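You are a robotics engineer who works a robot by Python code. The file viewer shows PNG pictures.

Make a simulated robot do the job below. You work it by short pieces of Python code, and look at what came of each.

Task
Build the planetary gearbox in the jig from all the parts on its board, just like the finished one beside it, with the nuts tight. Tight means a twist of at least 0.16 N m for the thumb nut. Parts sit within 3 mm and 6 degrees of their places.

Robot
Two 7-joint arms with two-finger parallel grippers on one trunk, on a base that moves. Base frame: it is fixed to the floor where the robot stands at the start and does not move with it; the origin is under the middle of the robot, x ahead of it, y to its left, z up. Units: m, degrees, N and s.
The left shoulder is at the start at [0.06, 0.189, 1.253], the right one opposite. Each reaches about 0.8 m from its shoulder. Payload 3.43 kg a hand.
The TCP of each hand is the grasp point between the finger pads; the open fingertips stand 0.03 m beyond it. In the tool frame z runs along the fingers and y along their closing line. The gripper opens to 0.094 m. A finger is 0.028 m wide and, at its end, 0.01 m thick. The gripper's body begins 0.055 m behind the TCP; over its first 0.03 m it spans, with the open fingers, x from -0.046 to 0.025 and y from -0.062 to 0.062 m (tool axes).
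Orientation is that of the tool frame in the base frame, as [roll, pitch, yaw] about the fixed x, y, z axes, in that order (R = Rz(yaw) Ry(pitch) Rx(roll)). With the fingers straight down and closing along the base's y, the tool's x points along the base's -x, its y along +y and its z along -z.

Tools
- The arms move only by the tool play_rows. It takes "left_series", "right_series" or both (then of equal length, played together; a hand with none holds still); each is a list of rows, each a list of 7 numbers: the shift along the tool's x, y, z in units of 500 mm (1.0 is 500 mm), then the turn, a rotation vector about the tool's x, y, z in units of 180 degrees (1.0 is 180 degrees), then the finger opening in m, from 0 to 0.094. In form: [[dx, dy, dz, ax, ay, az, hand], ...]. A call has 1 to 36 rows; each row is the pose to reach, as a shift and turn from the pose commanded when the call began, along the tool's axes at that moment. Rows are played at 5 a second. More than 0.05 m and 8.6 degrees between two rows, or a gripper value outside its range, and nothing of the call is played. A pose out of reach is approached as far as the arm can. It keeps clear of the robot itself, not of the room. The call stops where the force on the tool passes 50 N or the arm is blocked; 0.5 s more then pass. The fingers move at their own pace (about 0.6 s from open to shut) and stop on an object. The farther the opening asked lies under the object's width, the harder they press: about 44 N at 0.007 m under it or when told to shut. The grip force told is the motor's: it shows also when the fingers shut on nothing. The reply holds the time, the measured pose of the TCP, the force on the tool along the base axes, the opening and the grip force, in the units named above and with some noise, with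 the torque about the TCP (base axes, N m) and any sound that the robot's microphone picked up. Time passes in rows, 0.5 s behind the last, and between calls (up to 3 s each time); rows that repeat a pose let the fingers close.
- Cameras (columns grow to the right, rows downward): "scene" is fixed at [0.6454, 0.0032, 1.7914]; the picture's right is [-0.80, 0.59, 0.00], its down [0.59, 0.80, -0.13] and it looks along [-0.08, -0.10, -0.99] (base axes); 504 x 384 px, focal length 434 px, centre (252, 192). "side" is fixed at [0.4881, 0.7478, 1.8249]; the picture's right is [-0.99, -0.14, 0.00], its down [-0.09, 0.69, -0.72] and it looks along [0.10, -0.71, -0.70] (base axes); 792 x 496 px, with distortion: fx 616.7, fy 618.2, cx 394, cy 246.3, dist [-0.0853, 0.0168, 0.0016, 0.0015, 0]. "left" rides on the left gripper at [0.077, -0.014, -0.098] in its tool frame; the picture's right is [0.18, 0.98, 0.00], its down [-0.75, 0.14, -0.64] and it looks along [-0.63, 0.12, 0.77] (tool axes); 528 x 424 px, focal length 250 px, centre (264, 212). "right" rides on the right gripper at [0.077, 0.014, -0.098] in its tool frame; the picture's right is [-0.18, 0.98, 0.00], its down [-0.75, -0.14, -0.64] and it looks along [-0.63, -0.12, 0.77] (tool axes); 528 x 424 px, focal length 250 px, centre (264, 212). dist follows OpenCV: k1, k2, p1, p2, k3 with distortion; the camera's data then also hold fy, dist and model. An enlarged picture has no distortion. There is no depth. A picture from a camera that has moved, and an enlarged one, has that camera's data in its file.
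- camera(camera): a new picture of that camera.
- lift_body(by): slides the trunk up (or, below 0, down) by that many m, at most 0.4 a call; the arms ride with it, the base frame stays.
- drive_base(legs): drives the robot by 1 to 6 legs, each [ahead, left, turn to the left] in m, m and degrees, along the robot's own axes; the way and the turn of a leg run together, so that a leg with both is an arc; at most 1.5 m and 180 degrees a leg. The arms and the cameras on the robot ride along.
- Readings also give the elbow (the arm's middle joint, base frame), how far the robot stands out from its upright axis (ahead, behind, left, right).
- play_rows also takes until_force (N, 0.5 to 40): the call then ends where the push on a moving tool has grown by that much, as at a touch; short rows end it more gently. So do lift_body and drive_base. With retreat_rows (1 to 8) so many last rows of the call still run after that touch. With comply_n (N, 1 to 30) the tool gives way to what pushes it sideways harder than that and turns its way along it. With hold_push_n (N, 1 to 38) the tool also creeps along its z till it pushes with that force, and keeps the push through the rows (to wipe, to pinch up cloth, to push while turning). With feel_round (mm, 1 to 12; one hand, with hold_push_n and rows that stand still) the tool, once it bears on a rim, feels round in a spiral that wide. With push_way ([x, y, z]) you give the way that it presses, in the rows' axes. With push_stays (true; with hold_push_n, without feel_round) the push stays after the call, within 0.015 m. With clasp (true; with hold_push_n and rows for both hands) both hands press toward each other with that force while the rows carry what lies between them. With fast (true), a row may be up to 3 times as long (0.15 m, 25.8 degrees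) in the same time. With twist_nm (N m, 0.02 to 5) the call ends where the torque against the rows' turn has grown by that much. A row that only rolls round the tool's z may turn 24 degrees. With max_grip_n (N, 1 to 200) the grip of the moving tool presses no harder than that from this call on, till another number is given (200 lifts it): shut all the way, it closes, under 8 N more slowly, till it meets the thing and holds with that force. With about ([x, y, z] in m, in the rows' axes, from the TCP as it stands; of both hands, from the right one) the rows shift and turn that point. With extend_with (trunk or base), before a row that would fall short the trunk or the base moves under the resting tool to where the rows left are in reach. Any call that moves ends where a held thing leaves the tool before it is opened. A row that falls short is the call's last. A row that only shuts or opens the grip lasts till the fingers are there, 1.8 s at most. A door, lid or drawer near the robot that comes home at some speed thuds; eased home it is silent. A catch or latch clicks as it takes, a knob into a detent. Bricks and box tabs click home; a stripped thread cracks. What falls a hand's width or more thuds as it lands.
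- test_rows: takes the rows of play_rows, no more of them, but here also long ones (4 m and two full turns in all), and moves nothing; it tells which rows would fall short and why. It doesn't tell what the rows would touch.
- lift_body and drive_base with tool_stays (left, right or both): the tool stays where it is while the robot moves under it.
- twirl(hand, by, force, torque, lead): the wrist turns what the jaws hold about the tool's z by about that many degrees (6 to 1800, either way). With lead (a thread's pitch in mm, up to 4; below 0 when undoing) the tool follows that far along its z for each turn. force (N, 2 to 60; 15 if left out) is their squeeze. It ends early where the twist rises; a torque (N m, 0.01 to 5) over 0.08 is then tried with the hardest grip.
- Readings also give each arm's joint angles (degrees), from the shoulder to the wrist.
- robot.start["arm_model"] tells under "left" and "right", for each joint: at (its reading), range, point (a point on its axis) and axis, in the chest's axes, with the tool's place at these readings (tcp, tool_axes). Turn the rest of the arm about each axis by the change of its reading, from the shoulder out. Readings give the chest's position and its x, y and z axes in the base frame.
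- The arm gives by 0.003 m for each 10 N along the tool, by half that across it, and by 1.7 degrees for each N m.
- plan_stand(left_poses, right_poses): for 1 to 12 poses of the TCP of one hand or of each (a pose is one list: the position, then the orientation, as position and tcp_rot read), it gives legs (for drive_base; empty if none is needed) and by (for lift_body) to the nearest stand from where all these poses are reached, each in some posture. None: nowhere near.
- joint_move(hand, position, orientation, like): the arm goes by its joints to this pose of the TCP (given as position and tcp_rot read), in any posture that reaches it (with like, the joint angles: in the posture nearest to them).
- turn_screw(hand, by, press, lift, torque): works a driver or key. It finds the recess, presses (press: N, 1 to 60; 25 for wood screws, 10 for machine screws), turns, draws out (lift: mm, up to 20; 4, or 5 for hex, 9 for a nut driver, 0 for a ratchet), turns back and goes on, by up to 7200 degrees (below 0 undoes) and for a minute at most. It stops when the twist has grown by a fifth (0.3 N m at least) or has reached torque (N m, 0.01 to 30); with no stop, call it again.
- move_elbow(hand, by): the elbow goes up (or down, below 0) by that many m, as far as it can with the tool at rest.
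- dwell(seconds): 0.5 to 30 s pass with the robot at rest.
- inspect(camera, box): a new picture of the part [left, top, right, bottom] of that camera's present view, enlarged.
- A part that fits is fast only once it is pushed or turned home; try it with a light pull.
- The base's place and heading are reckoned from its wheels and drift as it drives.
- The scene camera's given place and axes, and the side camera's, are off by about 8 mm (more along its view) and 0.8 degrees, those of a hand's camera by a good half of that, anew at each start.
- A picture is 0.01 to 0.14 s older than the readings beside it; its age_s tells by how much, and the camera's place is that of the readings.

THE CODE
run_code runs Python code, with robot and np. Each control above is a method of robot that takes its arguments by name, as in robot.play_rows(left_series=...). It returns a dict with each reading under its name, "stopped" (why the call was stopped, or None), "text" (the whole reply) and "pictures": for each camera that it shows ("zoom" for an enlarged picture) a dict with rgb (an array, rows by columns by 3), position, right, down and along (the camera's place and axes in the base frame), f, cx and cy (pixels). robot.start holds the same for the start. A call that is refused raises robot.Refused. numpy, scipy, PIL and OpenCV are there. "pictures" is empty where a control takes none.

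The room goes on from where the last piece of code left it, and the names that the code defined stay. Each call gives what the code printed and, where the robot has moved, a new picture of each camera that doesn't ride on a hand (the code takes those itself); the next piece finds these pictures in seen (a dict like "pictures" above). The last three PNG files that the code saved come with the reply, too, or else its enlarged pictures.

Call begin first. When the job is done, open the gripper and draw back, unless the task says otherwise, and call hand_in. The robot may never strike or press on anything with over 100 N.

Request:
begin()

```text
The code runs in /workdir/runs/start0.
time: 0.0
left_position: [0.4463, 0.1632, 1.0696]
left_tcp_rot: [-180.0, -0.1, 180.0]
left_force: [0.3, -0.6, -0.1]
left_wrist_torque: [-0.01, 0.01, -0.01]
left_gripper_width: 0.094
left_finger_force: 0.1
left_joint angles: [-3.8, 25.8, 20.0, 100.8, 0.0, 33.4, 3.8]
left_elbow: [0.265, 0.1746, 1.4822]
right_position: [0.33, -0.1199, 1.0314]
right_tcp_rot: [-180.0, -0.1, 179.9]
right_force: [0.4, -0.4, 0.4]
right_wrist_torque: [0.01, -0.03, -0.04]
right_gripper_width: 0.0939
right_finger_force: 0.0
right_joint angles: [-14.4, 16.9, 27.7, 122.7, 0.0, 12.8, 14.4]
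right_elbow: [0.2359, -0.1439, 1.4935]
trunk travel left (down, up): [-0.825, 0.165]
robot x, y, heading: [0.0014, -0.0012, -0.1]
stands out: [0.492, 0.23, 0.259, 0.268]
chest position: [0.0018, -0.0002, 1.2521]
chest axes: [[1.0, 0.0, -0.0015], [0.0, 1.0, -0.0001], [0.0015, 0.0001, 1.0]]
at 0 s; pictures: scene, side
```

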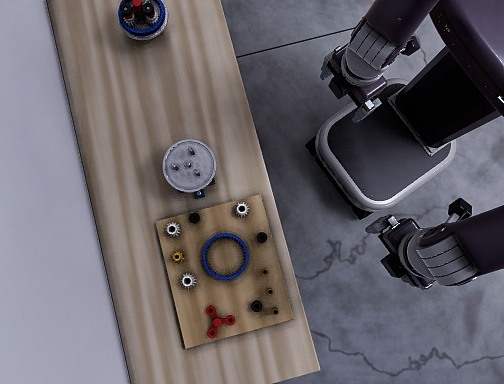

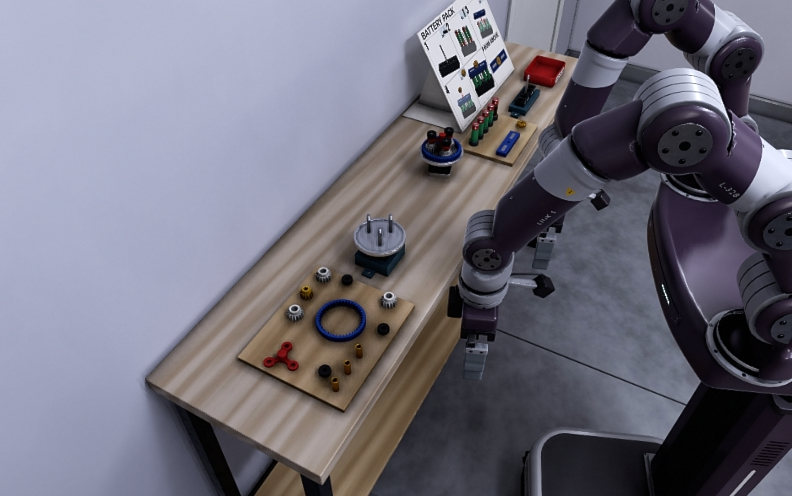

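```python
from PIL import Image
import cv2
print(robot.start.keys())
print(robot.start["arm_model"])
def sv(p,name):
    Image.fromarray(np.asarray(p['rgb']).astype(np.uint8)).save(name)
r=robot.inspect(camera="scene",box=[145,185,305,355]); sv(r['pictures']['zoom'],'a.png')
print({k:v for k,v in r['pictures']['zoom'].items() if k!='rgb'}, r['pictures']['zoom']['rgb'].shape)
r=robot.inspect(camera="side",box=[400,115,480,185]); sv(r['pictures']['zoom'],'b.png')
r=robot.inspect(camera="side",box=[230,200,430,420]); sv(r['pictures']['zoom'],'c.png')
```

```text
dict_keys(['stopped', 'text', 'time', 'left_position', 'left_tcp_rot', 'left_force', 'left_wrist_torque', 'left_gripper_width', 'left_finger_force', 'left_joint angles', 'left_elbow', 'right_position', 'right_tcp_rot', 'right_force', 'right_wrist_torque', 'right_gripper_width', 'right_finger_force', 'right_joint angles', 'right_elbow', 'trunk travel left (down, up)', 'robot x, y, heading', 'stands out', 'chest position', 'chest axes', 'pictures', 'arm_model'])
{'left': {'at': [-3.82, 25.78, 20.0, 100.78, -0.01, 33.41, 3.82], 'range': [[-129.0, 129.0], [-18.0, 155.0], [-26.0, 95.0], [2.0, 147.0], [-164.0, 164.0], [-115.0, 55.0], [-172.0, 172.0]], 'point': [[0.0582, 0.1887, -0.0995], [0.0581, 0.1887, 0.0005], [0.1267, 0.184, 0.1436], [0.2643, 0.1748, 0.2297], [0.3408, 0.1697, 0.1767], [0.4422, 0.163, 0.0234], [0.4423, 0.163, -0.0466]], 'axis': [[-0.0015, -0.0001, 1.0], [0.0667, 0.9978, 0.0002], [0.0667, 0.9978, 0.0002], [0.0667, 0.9978, 0.0002], [-0.5511, 0.0366, 0.8336], [0.0668, 0.9978, 0.0003], [-0.002, -0.0002, 1.0]], 'slides': [False, False, False, False, False, False, False], 'tcp': [0.4426, 0.163, -0.1816], 'tool_axes': [[-1.0, 0.0001, -0.002], [0.0001, 1.0, 0.0002], [0.002, 0.0002, -1.0]]}, 'right': {'at': [-14.4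, 16.88, 27.65, 122.67, -0.04, 12.76, 14.43], 'range': [[-129.0, 129.0], [-18.0, 155.0], [-26.0, 95.0], [2.0, 147.0], [-164.0, 164.0], [-115.0, 55.0], [-172.0, 172.0]], 'point': [[0.0582, -0.189, -0.0995], [0.0581, -0.189, 0.0005], [0.1025, -0.1776, 0.1525], [0.2342, -0.1437, 0.2415], [0.2856, -0.1305, 0.1649], [0.3253, -0.1204, -0.0144], [0.3255, -0.1204, -0.0844]], 'axis': [[0.0015, 0.0001, -1.0], [-0.2487, 0.9686, -0.0002], [-0.2487, 0.9686, -0.0002], [-0.2487, 0.9686, -0.0002], [0.216, 0.0552, -0.9748], [-0.2493, 0.9684, -0.0004], [0.0022, 0.0002, -1.0]], 'slides': [False, False, False, False, False, False, False], 'tcp': [0.3258, -0.1204, -0.2194], 'tool_axes': [[-1.0, -0.0001, -0.0022], [-0.0001, 1.0, 0.0002], [0.0022, 0.0002, -1.0]]}}
{'position': array([0.6454, 0.0032, 1.7914]), 'right': array([-0.8044,  0.594 ,  0.    ]), 'down': array([ 0.589 ,  0.7977, -0.1294]), 'along': array([-0.0769, -0.1041, -0.9916]), 'f': 980.6, 'cx': 313.0, 'cy': 15.8, 'age_s': 0.039} (384, 504, 3)
at 0 s; pictures: a.png, b.png, c.png
```

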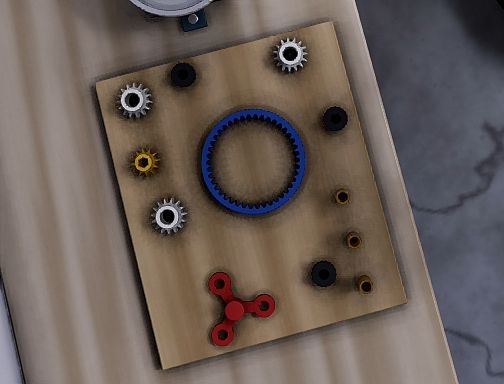

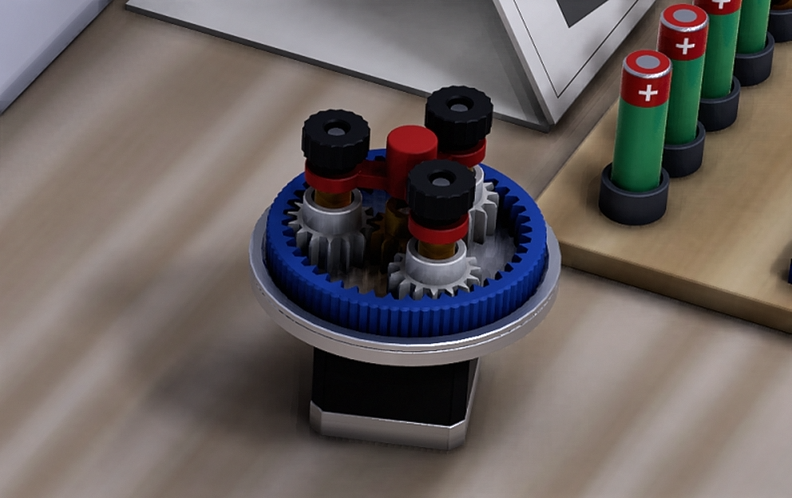

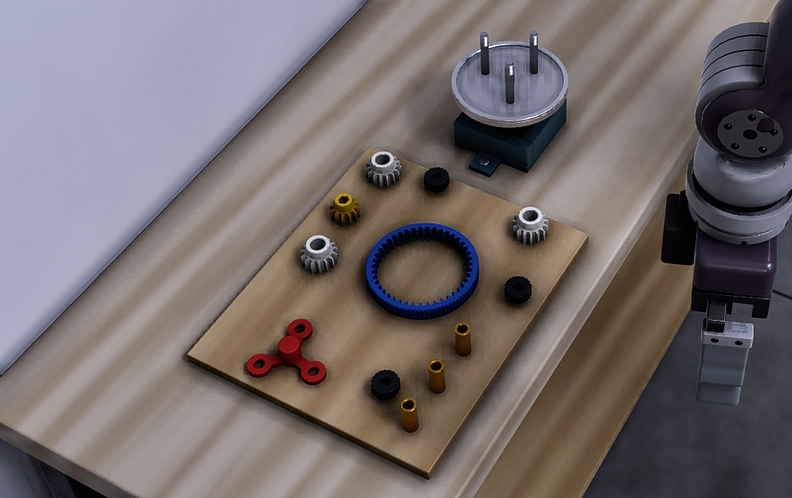

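```python
r=robot.inspect(camera="scene",box=[150,130,230,205]); sv(r['pictures']['zoom'],'a.png')
r=robot.inspect(camera="side",box=[340,205,420,285]); sv(r['pictures']['zoom'],'b.png')
r=robot.inspect(camera="scene",box=[105,0,185,50]); sv(r['pictures']['zoom'],'c.png')
```

```text
at 0 s; pictures: a.png, b.png, c.png
```

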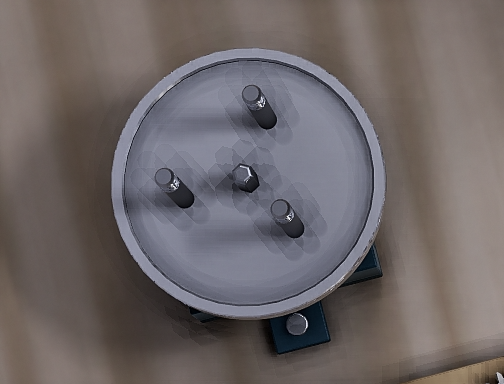

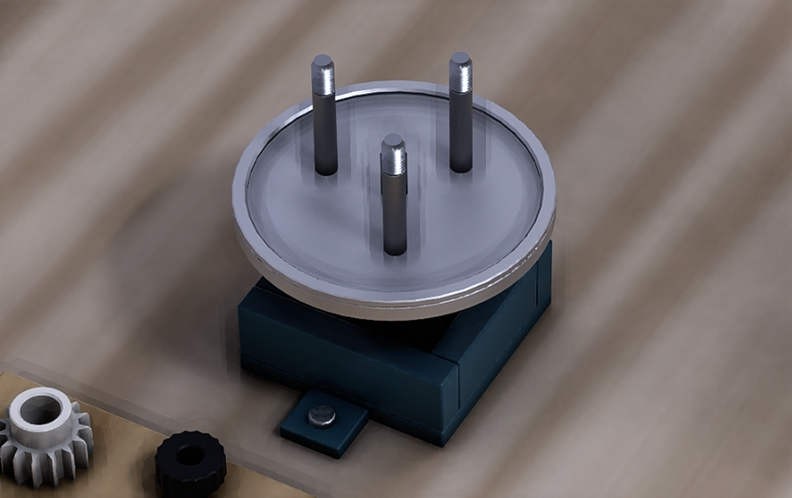

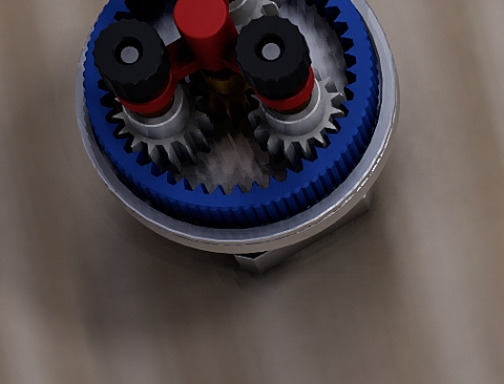

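```python
from scipy.spatial.transform import Rotation as Rot
def ray(p,u,v):
    x=(u-p['cx'])/p['f']; y=(v-p['cy'])/p.get('fy',p['f'])
    if 'dist' in p and p['dist'] is not None:
        K=np.array([[p['f'],0,p['cx']],[0,p.get('fy',p['f']),p['cy']],[0,0,1]])
        x,y=cv2.undistortPoints(np.array([[[u,v]]],float),K,np.array(p['dist'],float))[0,0]
    d=np.array(p['along'])+x*np.array(p['right'])+y*np.array(p['down'])
    return np.array(p['position'],float),d/np.linalg.norm(d)
def tri(rays):
    A=np.zeros((3,3));b=np.zeros(3)
    for o,d in rays:
        M=np.eye(3)-np.outer(d,d);A+=M;b+=M@o
    X=np.linalg.solve(A,b)
    return X,[np.linalg.norm(np.cross(X-o,d)) for o,d in rays]
def onz(p,u,v,z):
    o,d=ray(p,u,v); return o+d*(z-o[2])/d[2]
def proj(p,X):
    d=np.array(X)-np.array(p['position']); z=d@np.array(p['along'])
    return np.array([p['cx']+p['f']*(d@np.array(p['right']))/z,p['cy']+p.get('fy',p['f'])*(d@np.array(p['down']))/z])
np.set_printoptions(precision=4,suppress=True)
A=robot.inspect(camera="scene",box=[145,185,305,355])['pictures']['zoom']
B=robot.inspect(camera="side",box=[230,200,430,420])['pictures']['zoom']
pairs={'pl1':((133,99),(384,158)),'pl2':((289,52),(531,214)),'pl3':((168,215),(319,244)),'sun':((144,161),(345,199)),'nut1':((182,73),(436,174)),'nut2':((335,117),(517,285)),'nut3':((323,273),(385,379)),
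'sl1':((342,197),(463,328)),'sl2':((353,241),(436,365)),'sl3':((365,286),(409,404)),'car':((233,311),(289,343)),'ring':((254,161),(423,265)),'corner':((405,302),(429,474)),'corner2':((161,369),(187,355)),'corner3':((333,21),(588,233))}
for k,(a,b) in pairs.items(): print(k,tri([ray(A,*a),ray(B,*b)]))
A2=robot.inspect(camera="scene",box=[150,130,230,205])['pictures']['zoom']
B2=robot.inspect(camera="side",box=[340,205,420,285])['pictures']['zoom']
for a,b in [((252,94),(460,58)),((164,177),(322,61)),((280,208),(393,140)),((297,325),(321,414))]: print(tri([ray(A2,*a),ray(B2,*b)]))
print(onz(robot.start['pictures']['scene'],143,15,0.85))
for u,v in [(220,0),(320,370),(46,0),(131,383)]: print(onz(robot.start['pictures']['scene'],u,v,0.78))
```

```text
pl1 (array([ 0.7574, -0.1292,  0.8761]), [np.float64(0.0017673308429313574), np.float64(0.0017673308429312449)])
pl2 (array([ 0.6121, -0.079 ,  0.875 ]), [np.float64(0.0007073256937795764), np.float64(0.0007073256937797477)])
pl3 (array([ 0.7939, -0.0235,  0.8687]), [np.float64(0.001990421413250606), np.float64(0.0019904214132503814)])
sun (array([ 0.7827, -0.0768,  0.8721]), [np.float64(0.0018777678865459016), np.float64(0.001877767886545849)])
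nut1 (array([ 0.7068, -0.123 ,  0.868 ]), [np.float64(0.0014676847392645813), np.float64(0.001467684739264483)])
nut2 (array([ 0.6136, -0.0047,  0.8644]), [np.float64(0.00032376814842621034), np.float64(0.00032376814842630504)])
nut3 (array([0.7082, 0.1042, 0.8594]), [np.float64(0.00023376636369841158), np.float64(0.00023376636369820488)])
sl1 (array([0.6512, 0.0577, 0.8779]), [np.float64(0.0015132093191954636), np.float64(0.0015132093191955005)])
sl2 (array([0.667 , 0.0956, 0.875 ]), [np.float64(0.0013401252826872275), np.float64(0.0013401252826868622)])
sl3 (array([0.6821, 0.1345, 0.873 ]), [np.float64(0.0015917301379759347), np.float64(0.0015917301379758996)])
car (array([0.7953, 0.0821, 0.8632]), [np.float64(0.00032082506247781893), np.float64(0.0003208250624778379)])
ring (array([ 0.6996, -0.0167,  0.8631]), [np.float64(0.0002440455004236631), np.float64(0.00024404550042374676)])
corner (array([0.661 , 0.1738, 0.8364]), [np.float64(0.0025891094736651943), np.float64(0.0025891094736651176)])
corner2 (array([0.8865, 0.0875, 0.8359]), [np.float64(0.0018187759771523754), np.float64(0.0018187759771524752)])
corner3 (array([ 0.5596, -0.0797,  0.856 ]), [np.float64(0.0008244180397743786), np.float64(0.0008244180397744872)])
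(array([ 0.6284, -0.2232,  0.9675]), [np.float64(0.0008662699825486292), np.float64(0.000866269982548614)])
(array([ 0.6742, -0.2171,  0.966 ]), [np.float64(0.001416807908107503), np.float64(0.001416807908107661)])
(array([ 0.6451, -0.1817,  0.9653]), [np.float64(0.0006942795460064786), np.float64(0.0006942795460063688)])
(array([ 0.6689, -0.1617,  0.8511]), [np.float64(0.0010915118063706882), np.float64(0.0010915118063706166)])
[ 0.53   -0.5769  0.85  ]
[ 0.3444 -0.5388  0.78  ]
[0.6828 0.3092 0.78  ]
[ 0.6934 -0.7965  0.78  ]
[1.0375 0.0816 0.78  ]
at 0 s; pictures: 009_zoom.png, 010_zoom.png, 011_zoom.png
```

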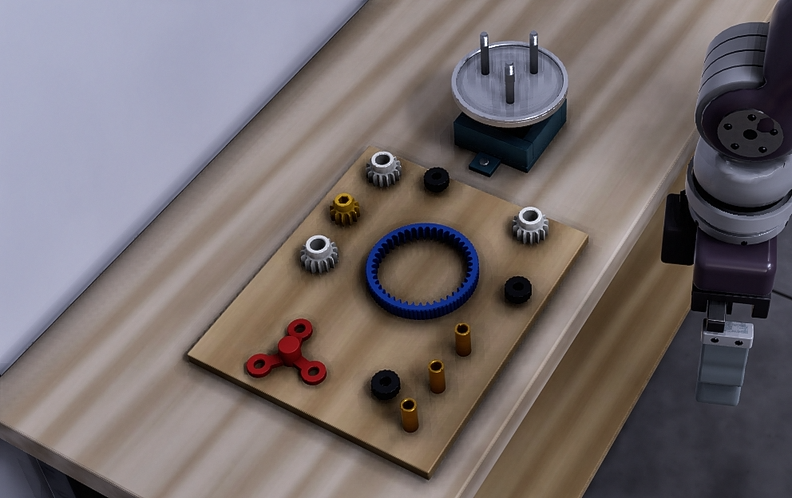

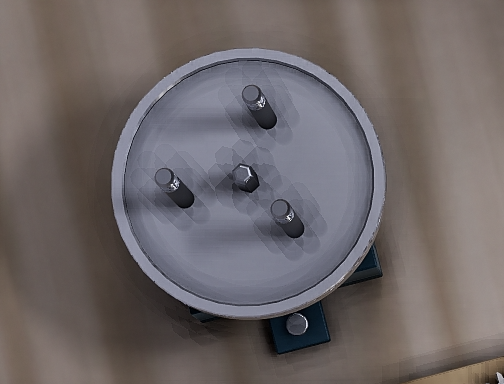

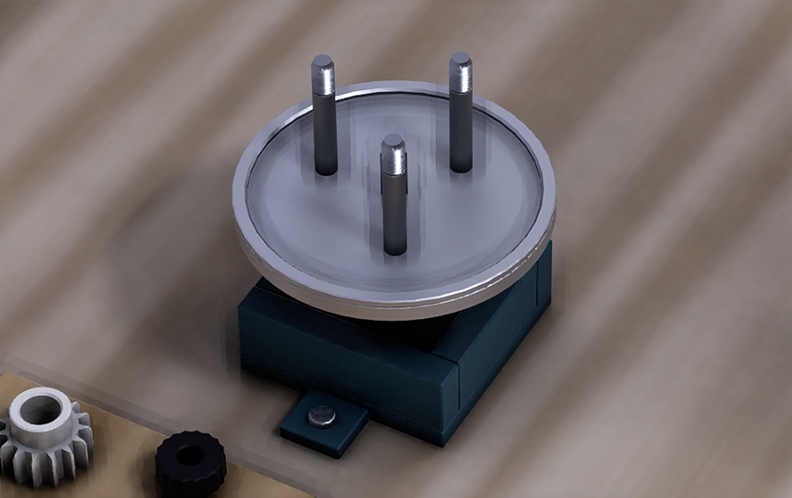

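```python
r=robot.drive_base(legs=[[0,0,-21.6],[0.14,0,0]])
print(r['text'])
```

```text
time: 3.1
left_position: [0.6029, -0.0703, 1.0693]
left_tcp_rot: [180.0, -0.1, 157.8]
left_force: [-0.2, 0.1, -0.1]
left_wrist_torque: [0.03, -0.05, 0.04]
left_gripper_width: 0.094
left_finger_force: 0.0
left_joint angles: [-3.8, 25.7, 20.0, 100.9, 0.0, 33.4, 3.8]
left_elbow: [0.4391, 0.0079, 1.4798]
right_position: [0.3882, -0.2884, 1.0303]
right_tcp_rot: [-179.9, -0.1, 157.9]
right_force: [0.3, 0.2, 0.9]
right_wrist_torque: [-0.02, -0.01, 0.0]
right_gripper_width: 0.0939
right_finger_force: 0.1
right_joint angles: [-14.4, 16.9, 27.7, 122.7, 0.0, 12.8, 14.4]
right_elbow: [0.2938, -0.2762, 1.497]
trunk travel left (down, up): [-0.825, 0.165]
robot x, y, heading: [0.1303, -0.0505, -22.2]
stands out: [0.491, 0.249, 0.267, 0.268]
chest position: [0.1305, -0.053, 1.2536]
chest axes: [[0.926, -0.3776, -0.0016], [0.3776, 0.926, -0.0002], [0.0015, -0.0005, 1.0]]
at 3 s; pictures: scene, side
```

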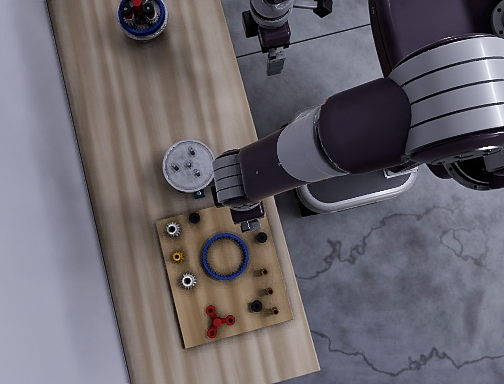

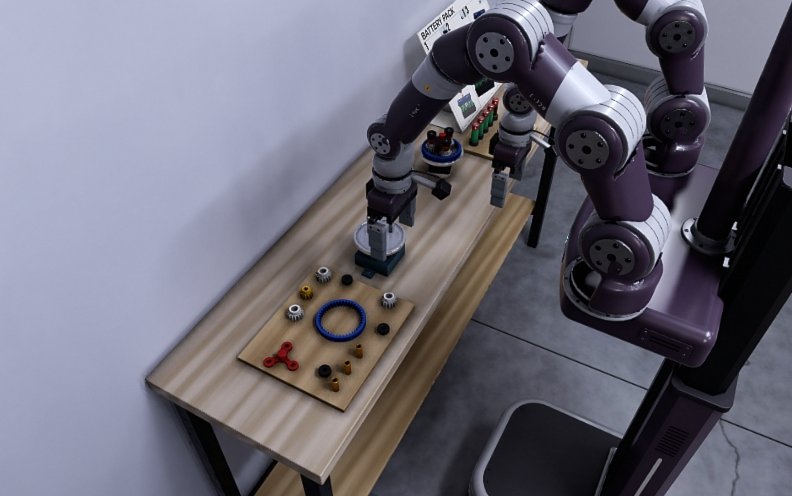

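```python
S=dict(r)
OPEN={'left':0.094,'right':0.094}
def upd(r):
    global S
    if 'left_position' in r: S=dict(r)
    return r
def Rm(e): return Rot.from_euler('xyz',e,degrees=True).as_matrix()
def pose(h): return np.array(S[h+'_position'],float),Rm(S[h+'_tcp_rot'])
def Rdown(yaw):  # yaw: heading of the tool's -x in the base frame
    return Rm([180,0,180+yaw])
def mkrows(h,p,R,op=None,step=0.03,ang=7.0,hold=0,n=None):
    p0,R0=pose(h)
    if R is None: R=R0
    if op is None: op=OPEN[h]
    d=R0.T@(np.array(p)-p0); rv=Rot.from_matrix(R0.T@R).as_rotvec()
    if n is None: n=int(max(1,np.ceil(np.linalg.norm(d)/step),np.ceil(np.degrees(np.linalg.norm(rv))/ang)))
    rows=[list(d*i/n/0.5)+list(rv*i/n/np.pi)+[op] for i in range(1,n+1)]
    rows+= [rows[-1]]*hold
    return [[float(x) for x in q] for q in rows]
def brief(h,r=None):
    r=r or S
    print(h,'t',r['time'],'p',r[h+'_position'],'rot',r[h+'_tcp_rot'],'F',r[h+'_force'],'T',r[h+'_wrist_torque'],'w',r[h+'_gripper_width'],'g',r[h+'_finger_force'],'STOP:' if r['stopped'] else '',r['stopped'] or '')
def play(h,rows,**kw):
    r=robot.play_rows(**{h+'_series':rows},**kw); upd(r); OPEN[h]=rows[-1][6]
    return r
def goto(h,p,R=None,op=None,step=0.03,ang=7.0,hold=0,quiet=False,**kw):
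    rows=mkrows(h,p,R,op,step,ang,hold)
    r=play(h,rows,**kw)
    if not quiet or r['stopped']: brief(h)
    return r
def cam(h,name=None):
    r=robot.camera(camera=h); p=r['pictures'][h]
    if name: sv(p,name)
    return p
def zoom(c,box,name=None):
    r=robot.inspect(camera=c,box=[int(round(b)) for b in box]); p=r['pictures']['zoom']
    if name: sv(p,name)
    return p
YAW=-22.2
for p in [(0.65,-0.207,0.93),(0.795,0.082,0.87),(0.682,0.135,0.87),(0.757,-0.129,0.87),(0.612,-0.079,0.87),(0.65,-0.207,1.05)]:
    rows=mkrows('left',p,Rdown(YAW),n=1)
    print(p,robot.test_rows(left_series=rows)['text'])
rows=mkrows('right',(0.53,-0.577,1.06),Rdown(YAW),n=1); print(robot.test_rows(right_series=rows)['text'])
L=cam('left','a.png'); print({k:v for k,v in L.items() if k!='rgb'})
Rr=cam('right','b.png')
```

```text
(0.65, -0.207, 0.93) every row is in reach
(0.795, 0.082, 0.87) every row is in reach
(0.682, 0.135, 0.87) every row is in reach
(0.757, -0.129, 0.87) every row is in reach
(0.612, -0.079, 0.87) every row is in reach
(0.65, -0.207, 1.05) every row is in reach
every row is in reach
{'position': array([ 0.5273, -0.0524,  1.1675]), 'right': array([ 0.1987,  0.9801, -0.0011]), 'down': array([ 0.7527, -0.1519,  0.6405]), 'along': array([ 0.6276, -0.1282, -0.7679]), 'f': 249.6, 'cx': 264.0, 'cy': 212.0, 'age_s': 0.047}
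at 3 s; pictures: scene, side, a.png, b.png
```

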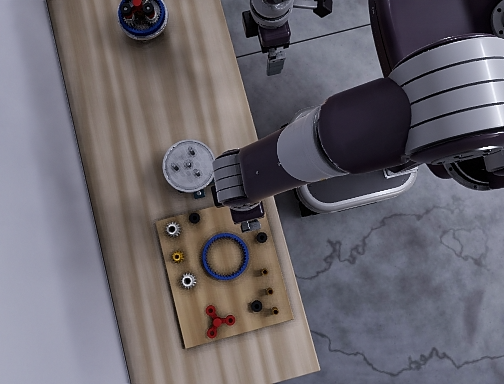

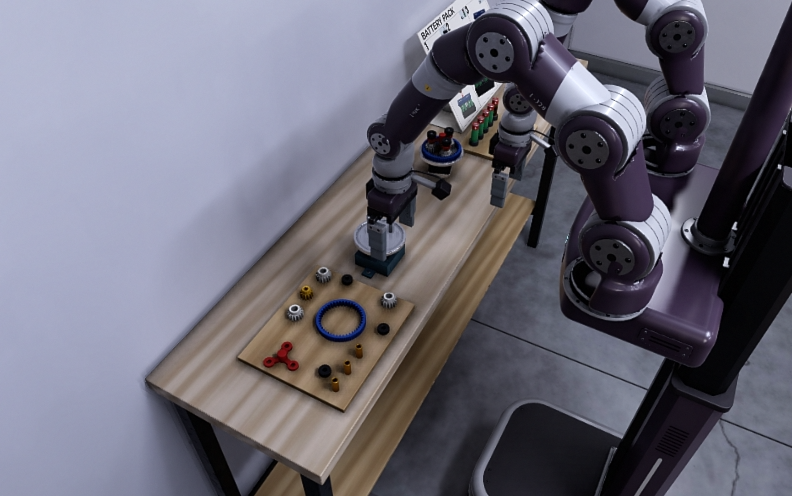

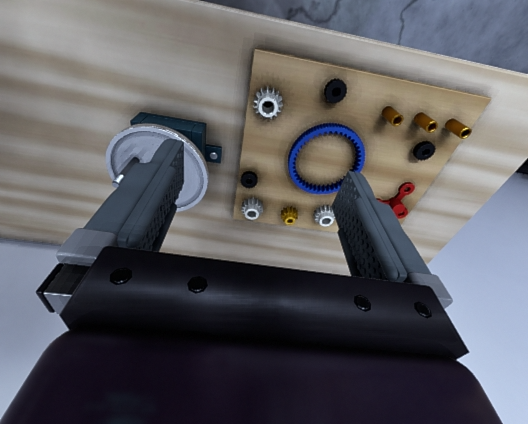

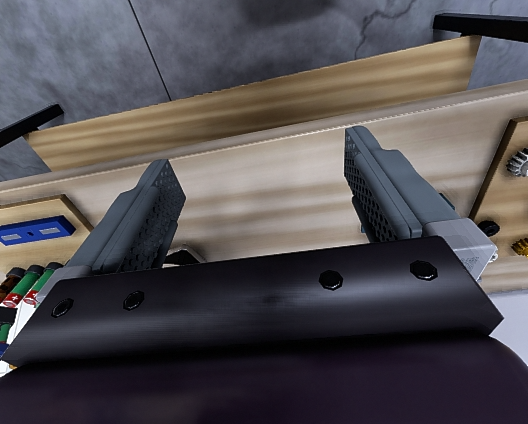

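```python
goto('right',(0.45,-0.42,1.07),Rdown(YAW))
goto('right',(0.555,-0.545,1.05),Rdown(YAW),hold=2)
M1=cam('right','a.png')
c=proj(M1,(0.537,-0.54,0.92)); print(c)
M1z=zoom('right',[c[0]-70,c[1]-56,c[0]+70,c[1]+56],'b.png')
```

```text
right t 5.4 p [0.4482, -0.4179, 1.0729] rot [-179.9, -0.1, 157.9] F [-0.5, -0.4, 0.2] T [0.02, 0.01, 0.0] w 0.0939 g 0.1  
right t 7.3 p [0.555, -0.5469, 1.0487] rot [-179.9, -0.2, 157.9] F [-0.2, 0.2, 0.0] T [0.03, -0.04, -0.03] w 0.0939 g 0.0  
[259.4926  95.0023]
at 7 s; pictures: scene, side, a.png, b.png
```

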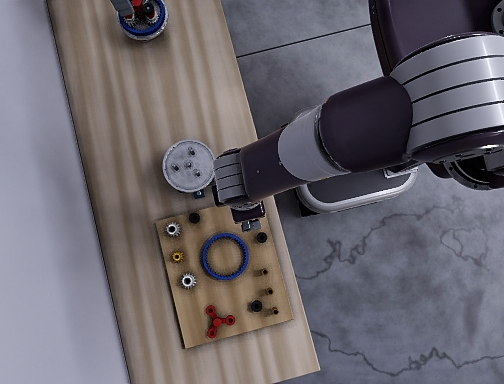

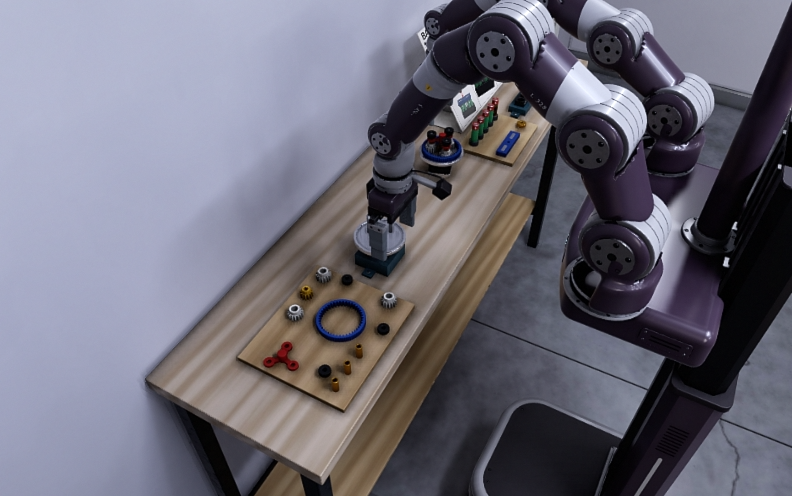

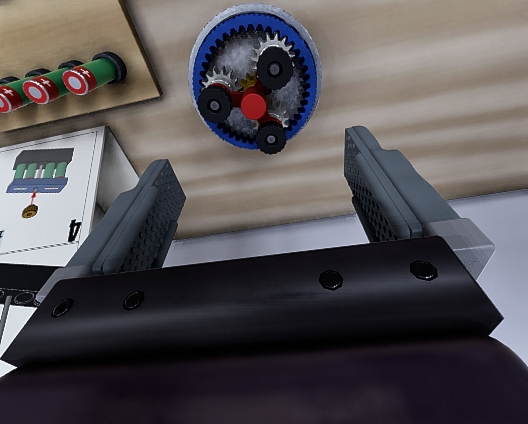

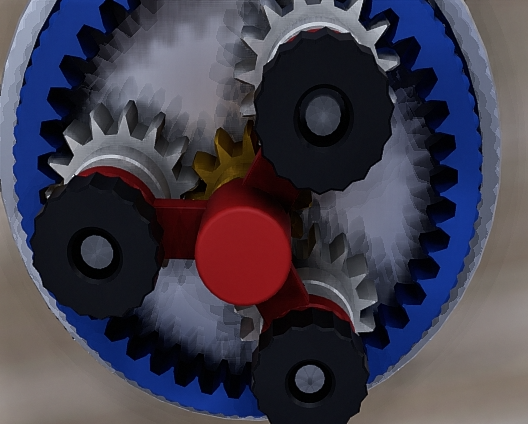

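```python
nvec=np.array([np.cos(np.radians(YAW)),np.sin(np.radians(YAW)),0]); tvec=np.array([-nvec[1],nvec[0],0]); ez=np.array([0,0,1.])
def Rtilt(yaw,tilt):  # fingers lean ahead by tilt
    return Rot.from_euler('z',yaw,degrees=True).as_matrix()@Rot.from_euler('y',-tilt,degrees=True).as_matrix()@Rdown(0)
print(Rtilt(0,30))
MOD=np.array([0.537,-0.54,0.92])
p=MOD-0.13*nvec+np.array([0,0,0.02])
print(robot.test_rows(right_series=mkrows('right',p,Rtilt(YAW,30),n=1))['text'])
goto('right',MOD-0.14*nvec+0.13*ez,Rtilt(YAW,15))
goto('right',p,Rtilt(YAW,30),hold=2)
M2=cam('right','a.png')
c=proj(M2,MOD); print(c)
M2z=zoom('right',[c[0]-80,c[1]-64,c[0]+80,c[1]+64],'b.png')
```

```text
[[-0.866  0.     0.5  ]
 [ 0.     1.     0.   ]
 [-0.5    0.    -0.866]]
every row is in reach
right t 8.9 p [0.4092, -0.486, 1.05] rot [179.7, 15.5, 157.4] F [0.1, -0.1, 0.3] T [-0.04, 0.01, 0.02] w 0.0939 g 0.0  
right t 10.4 p [0.4132, -0.4896, 0.9399] rot [-179.9, 29.6, 157.9] F [0.0, -0.3, 0.8] T [-0.02, 0.02, -0.01] w 0.0939 g 0.0  
[284.0334 235.3513]
at 10 s; pictures: scene, side, a.png, b.png
```

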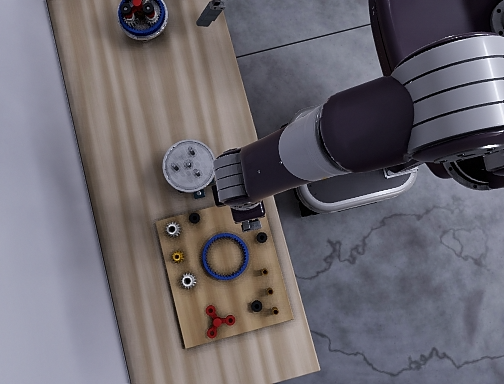

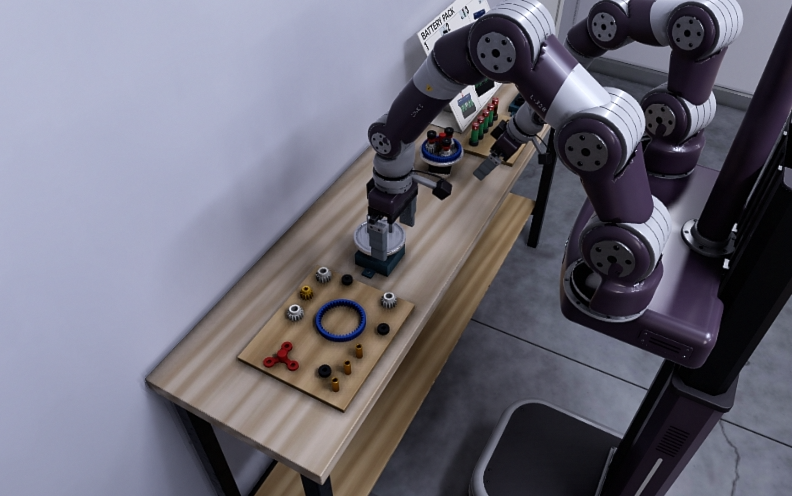

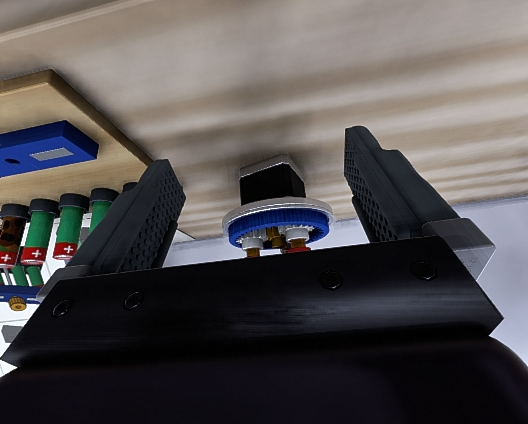

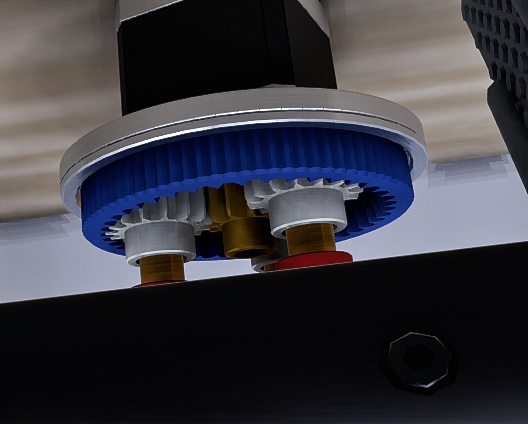

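```python
p=MOD-0.10*nvec+np.array([0,0,0.06])
goto('right',p,Rtilt(YAW,48),hold=2)
M3=cam('right','a.png')
c=proj(M3,MOD+0.01*ez); print(c)
M3z=zoom('right',[c[0]-90,c[1]-72,c[0]+90,c[1]+72])
Image.fromarray(M3z['rgb']).rotate(180).resize((1056,848),Image.LANCZOS).save('b.png')
```

```text
right t 11.5 p [0.4455, -0.5034, 0.9781] rot [-179.9, 48.2, 158.0] F [0.0, -0.6, 0.0] T [-0.01, 0.01, -0.01] w 0.0939 g 0.1  
[272.2116 157.6622]
at 12 s; pictures: scene, side, a.png, b.png
```

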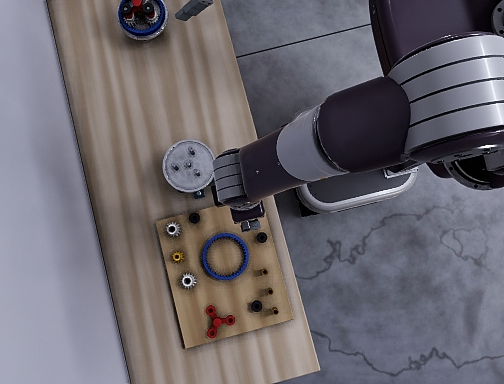

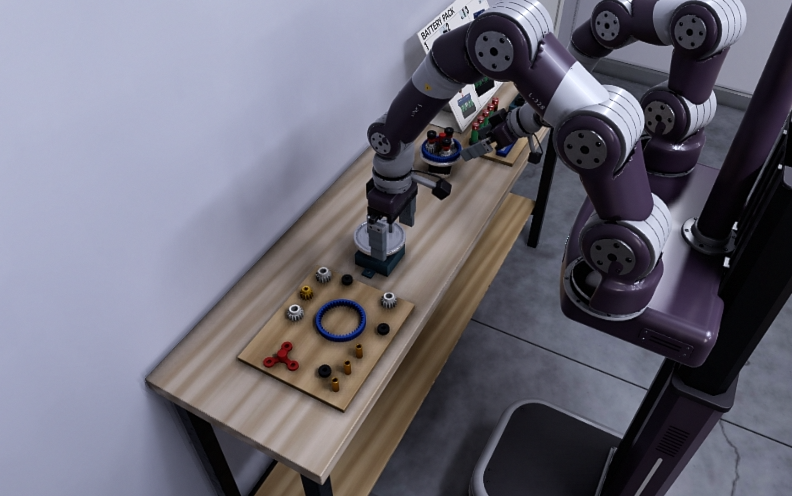

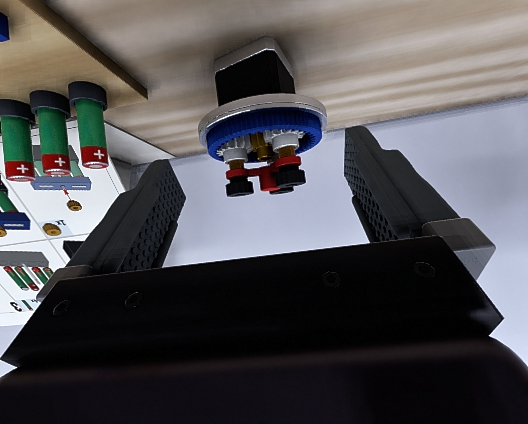

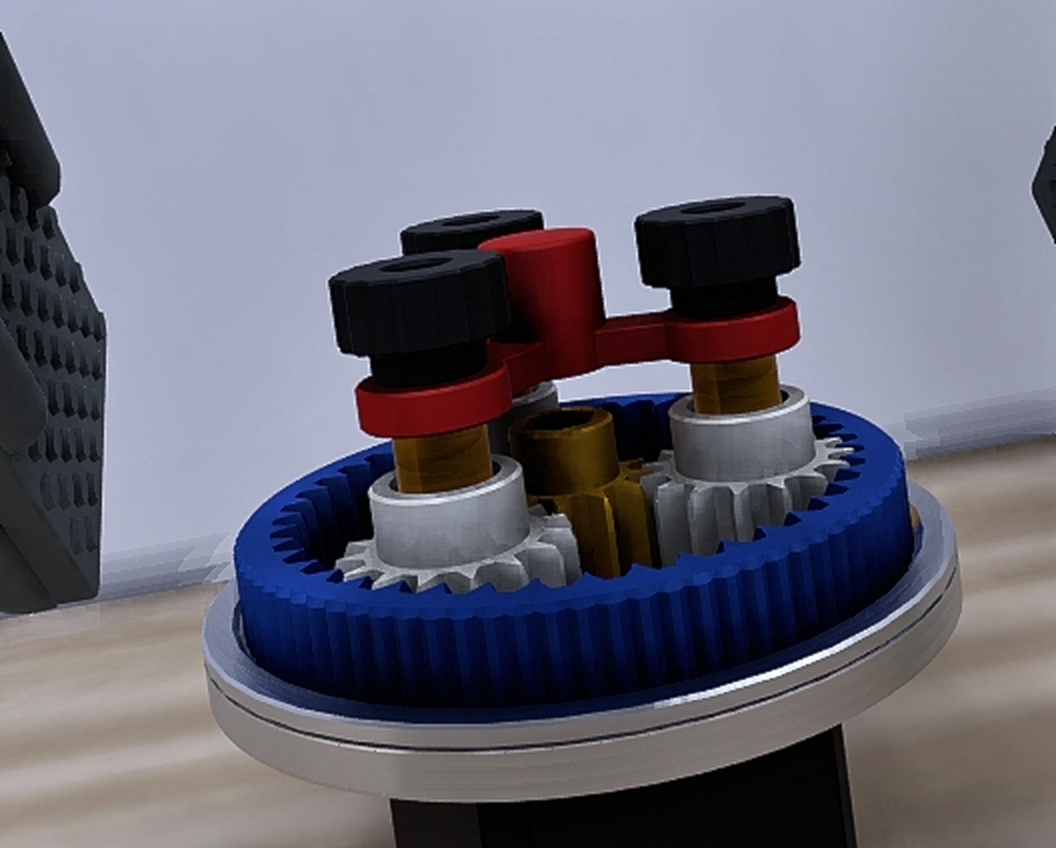

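```python
goto('right',(0.40,-0.42,1.08),Rdown(YAW))
for i in range(4):
    upd(robot.dwell(seconds=0.5)); brief('left')
V={}
def view(name,p,R,h='left'):
    goto(h,p,R,hold=3)
    P=cam(h); P['tcp']=pose(h); V[name]=P; return P
JIG=np.array([0.649,-0.207,0.92])
P=view('j0',JIG+np.array([0,0,0.11]),Rdown(YAW)); sv(P,'a.png')
c=proj(P,JIG+0.02*ez); print(c)
V['j0z']=zoom('left',[c[0]-90,c[1]-72,c[0]+90,c[1]+72],'b.png')
print(P['position'],pose('left'))
```

```text
right t 13.1 p [0.4163, -0.4479, 1.0485] rot [179.8, 16.2, 157.6] F [0.0, 0.4, -0.8] T [-0.03, 0.01, 0.0] w 0.0939 g 0.0  
left t 13.6 p [0.6023, -0.0709, 1.0702] rot [180.0, -0.1, 157.8] F [0.4, 0.1, -0.5] T [0.0, -0.01, 0.02] w 0.094 g 0.0  
left t 14.1 p [0.6023, -0.0709, 1.0702] rot [180.0, -0.1, 157.8] F [-1.0, 0.2, -0.3] T [-0.01, 0.02, 0.0] w 0.094 g 0.1  
left t 14.6 p [0.6022, -0.0709, 1.0702] rot [180.0, -0.1, 157.8] F [0.6, -0.5, -0.2] T [0.0, 0.02, 0.01] w 0.094 g 0.0  
left t 15.2 p [0.6022, -0.0708, 1.0702] rot [180.0, -0.1, 157.8] F [-0.1, -0.5, -0.2] T [0.0, 0.02, 0.0] w 0.094 g 0.0  
left t 17.7 p [0.6493, -0.2072, 1.03] rot [180.0, -0.1, 157.8] F [-0.1, 1.2, 0.6] T [0.01, 0.01, -0.02] w 0.094 g 0.0  
[264.0235 132.5225]
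[ 0.5744 -0.1918  1.1266] (array([ 0.6493, -0.2072,  1.03  ]), array([[-0.9259,  0.3778, -0.0016],
       [ 0.3778,  0.9259,  0.0007],
       [ 0.0017,  0.    , -1.    ]]))
at 18 s; pictures: scene, side, a.png, b.png
```

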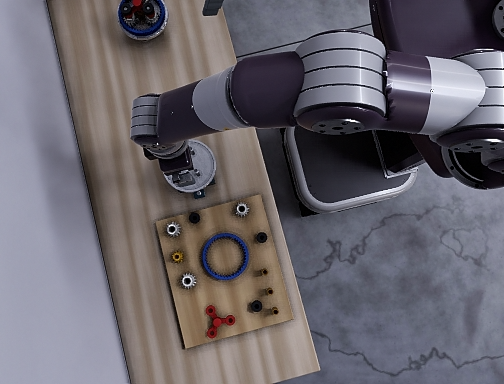

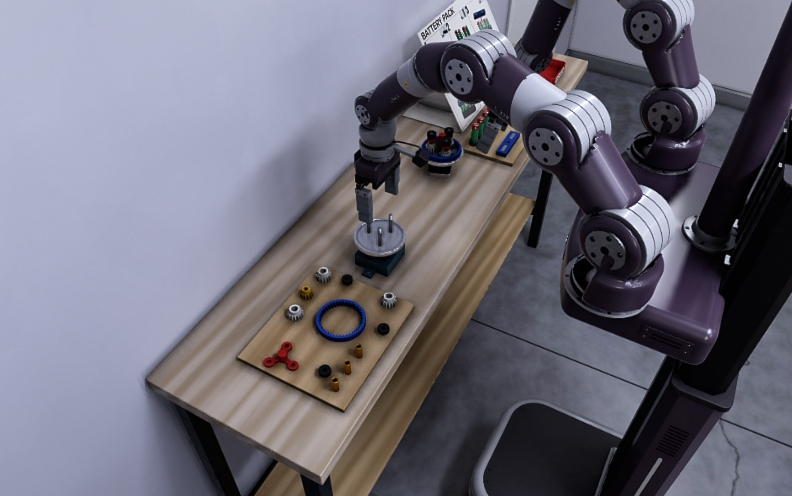

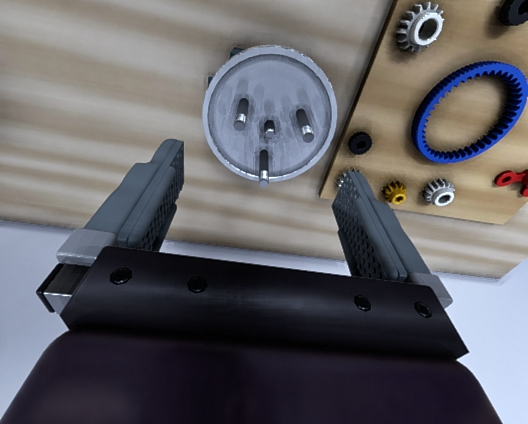

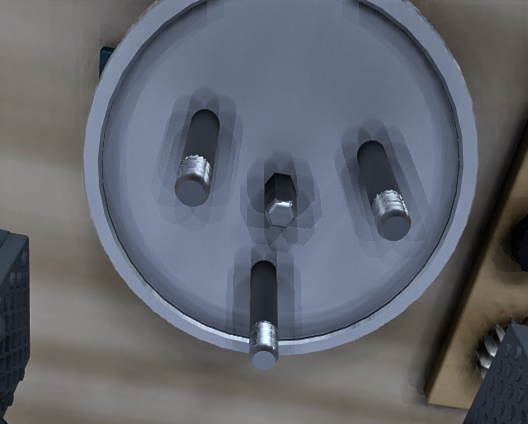

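```python
brief('right'); print(S['left_joint angles'])
CAL={'left':np.zeros(6),'right':np.zeros(6)}
def corr(P,dl=None):
    dl=CAL[P['h']] if dl is None else dl
    Rc=np.array([P['right'],P['down'],P['along']],float).T
    U,_,Vt=np.linalg.svd(Rc); Rc=U@Vt
    pos=np.array(P['position'])+Rc@dl[:3]; Rc=Rc@Rot.from_rotvec(dl[3:]).as_matrix()
    return dict(position=pos,right=Rc[:,0],down=Rc[:,1],along=Rc[:,2],f=P['f'],cx=P['cx'],cy=P['cy'],rgb=P.get('rgb'))
def hcam(h):
    P=cam(h); P['h']=h; return P
def look(h,X,w=88,P=None):
    P=P or hcam(h)
    c=proj(corr(P),X); hh=w*424/528
    x0=np.clip(c[0]-w/2,0,528-w); y0=np.clip(c[1]-hh/2,0,424-hh)
    Z=zoom(h,[x0,y0,x0+w,y0+hh]); Z['h']=h; return Z
def projN(p,X):
    d=X-np.array(p['position']); z=d@np.array(p['along'])
    return p['cx']+p['f']*(d@np.array(p['right']))/z,p['cy']+p['f']*(d@np.array(p['down']))/z
def rect(P,X,half=0.012,n=240):
    # top-down view of the plane through X; picture right = +x, up = +y
    C=corr(P) if 'h' in P else P
    g=(np.arange(n)+0.5)/n*2*half-half
    G=np.stack([X[0]+g[None,:]+0*g[:,None],X[1]-g[:,None]+0*g[None,:],np.full((n,n),X[2])],-1)
    u,v=projN(C,G)
    return cv2.remap(np.ascontiguousarray(P['rgb']),(u-0.5).astype(np.float32),(v-0.5).astype(np.float32),cv2.INTER_CUBIC)
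def mosaic(ims,cols,name):
    h=max(i.shape[0] for i in ims); w=max(i.shape[1] for i in ims); rows=(len(ims)+cols-1)//cols
    M=np.full((rows*h,cols*w,3),255,np.uint8)
    for k,i in enumerate(ims): M[(k//cols)*h:(k//cols)*h+i.shape[0],(k%cols)*w:(k%cols)*w+i.shape[1]]=i
    Image.fromarray(M).save(name)
Z=V['j0z']
POST=[onz(Z,*uv,0.960) for uv in [(191,192),(393,227),(263,360)]]
print(POST)
J=np.mean(POST,0)
CV=[]
for dy,off,z in [(0,0,1.02),(-45,0,1.02),(-90,0,1.02),(-135,0,1.02),(-90,0.04,1.06),(0,0.05,1.02),(45,0,1.02),(90,0,1.02),(135,0,1.02),(90,-0.02,1.06)]:
    R=Rdown(YAW+dy); p=np.array([J[0],J[1],z])-R[:,0]*off
    t=robot.test_rows(left_series=mkrows('left',p,R))['text']
    if 'every row' not in t: print(dy,t); continue
    goto('left',p,R,hold=4,quiet=True); upd(robot.dwell(seconds=0.5))
    P=hcam('left'); print(dy,S['left_position'],S['left_tcp_rot'],S['left_joint angles'])
    CV.append(dict(P=P,Z=[look('left',X,P=P) for X in POST],W=look('left',J-0.02*ez,w=180,P=P),tcp=pose('left')))
mosaic([rect(c['Z'][k],POST[k],0.014,140) for k in range(3) for c in CV],len(CV),'a.png')
```

```text
right t 17.7 p [0.4167, -0.4483, 1.0482] rot [179.8, 16.1, 157.6] F [0.2, 0.2, 0.0] T [-0.01, 0.02, 0.01] w 0.0939 g 0.1  
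[-15.7, 49.3, 14.9, 69.8, 0.0, 46.0, 15.7]
[array([ 0.6333, -0.221 ,  0.96  ]), array([ 0.6511, -0.1761,  0.96  ]), array([ 0.6817, -0.214 ,  0.96  ])]
0 [0.6546, -0.2034, 1.0207] [180.0, -0.1, 157.8] [-15.0, 50.9, 15.0, 68.6, 0.0, 45.5, 15.0]
-45 [0.6556, -0.2028, 1.0197] [179.9, 0.5, 112.6] [-14.8, 50.5, 15.5, 68.8, 0.2, 44.7, -30.4]
-90 [0.6554, -0.2029, 1.0194] [-179.8, -0.4, 67.9] [-15.0, 51.0, 15.3, 67.9, -0.4, 46.1, -74.6]
-135 [0.6547, -0.2047, 1.0206] [180.0, 0.1, 23.0] [-15.1, 50.5, 15.7, 68.0, 0.2, 45.8, -119.9]
-90 [0.6412, -0.2417, 1.0601] [-179.9, -0.2, 67.4] [-19.3, 49.4, 12.8, 65.5, -0.3, 52.4, -70.9]
0 [0.7017, -0.2217, 1.0201] [-179.7, -0.2, 158.2] [-13.5, 66.1, 1.9, 56.8, 0.4, 55.0, 13.7]
45 [0.6546, -0.2036, 1.0197] [-179.8, 0.3, -157.3] [-15.0, 53.4, 9.4, 73.3, -0.3, 43.5, 60.1]
90 [0.654, -0.2032, 1.0184] [179.8, 0.0, -112.1] [-15.0, 53.9, 9.6, 72.2, 0.1, 44.3, 104.9]
135 [0.6568, -0.2037, 1.0212] [-179.8, -0.1, -67.2] [-14.8, 53.4, 10.0, 71.8, 0.0, 44.6, 149.7]
90 [0.6485, -0.2217, 1.0602] [179.8, 0.0, -112.1] [-17.1, 50.4, 8.4, 71.3, 0.1, 49.9, 107.1]
at 46 s; pictures: scene, side, a.png
```

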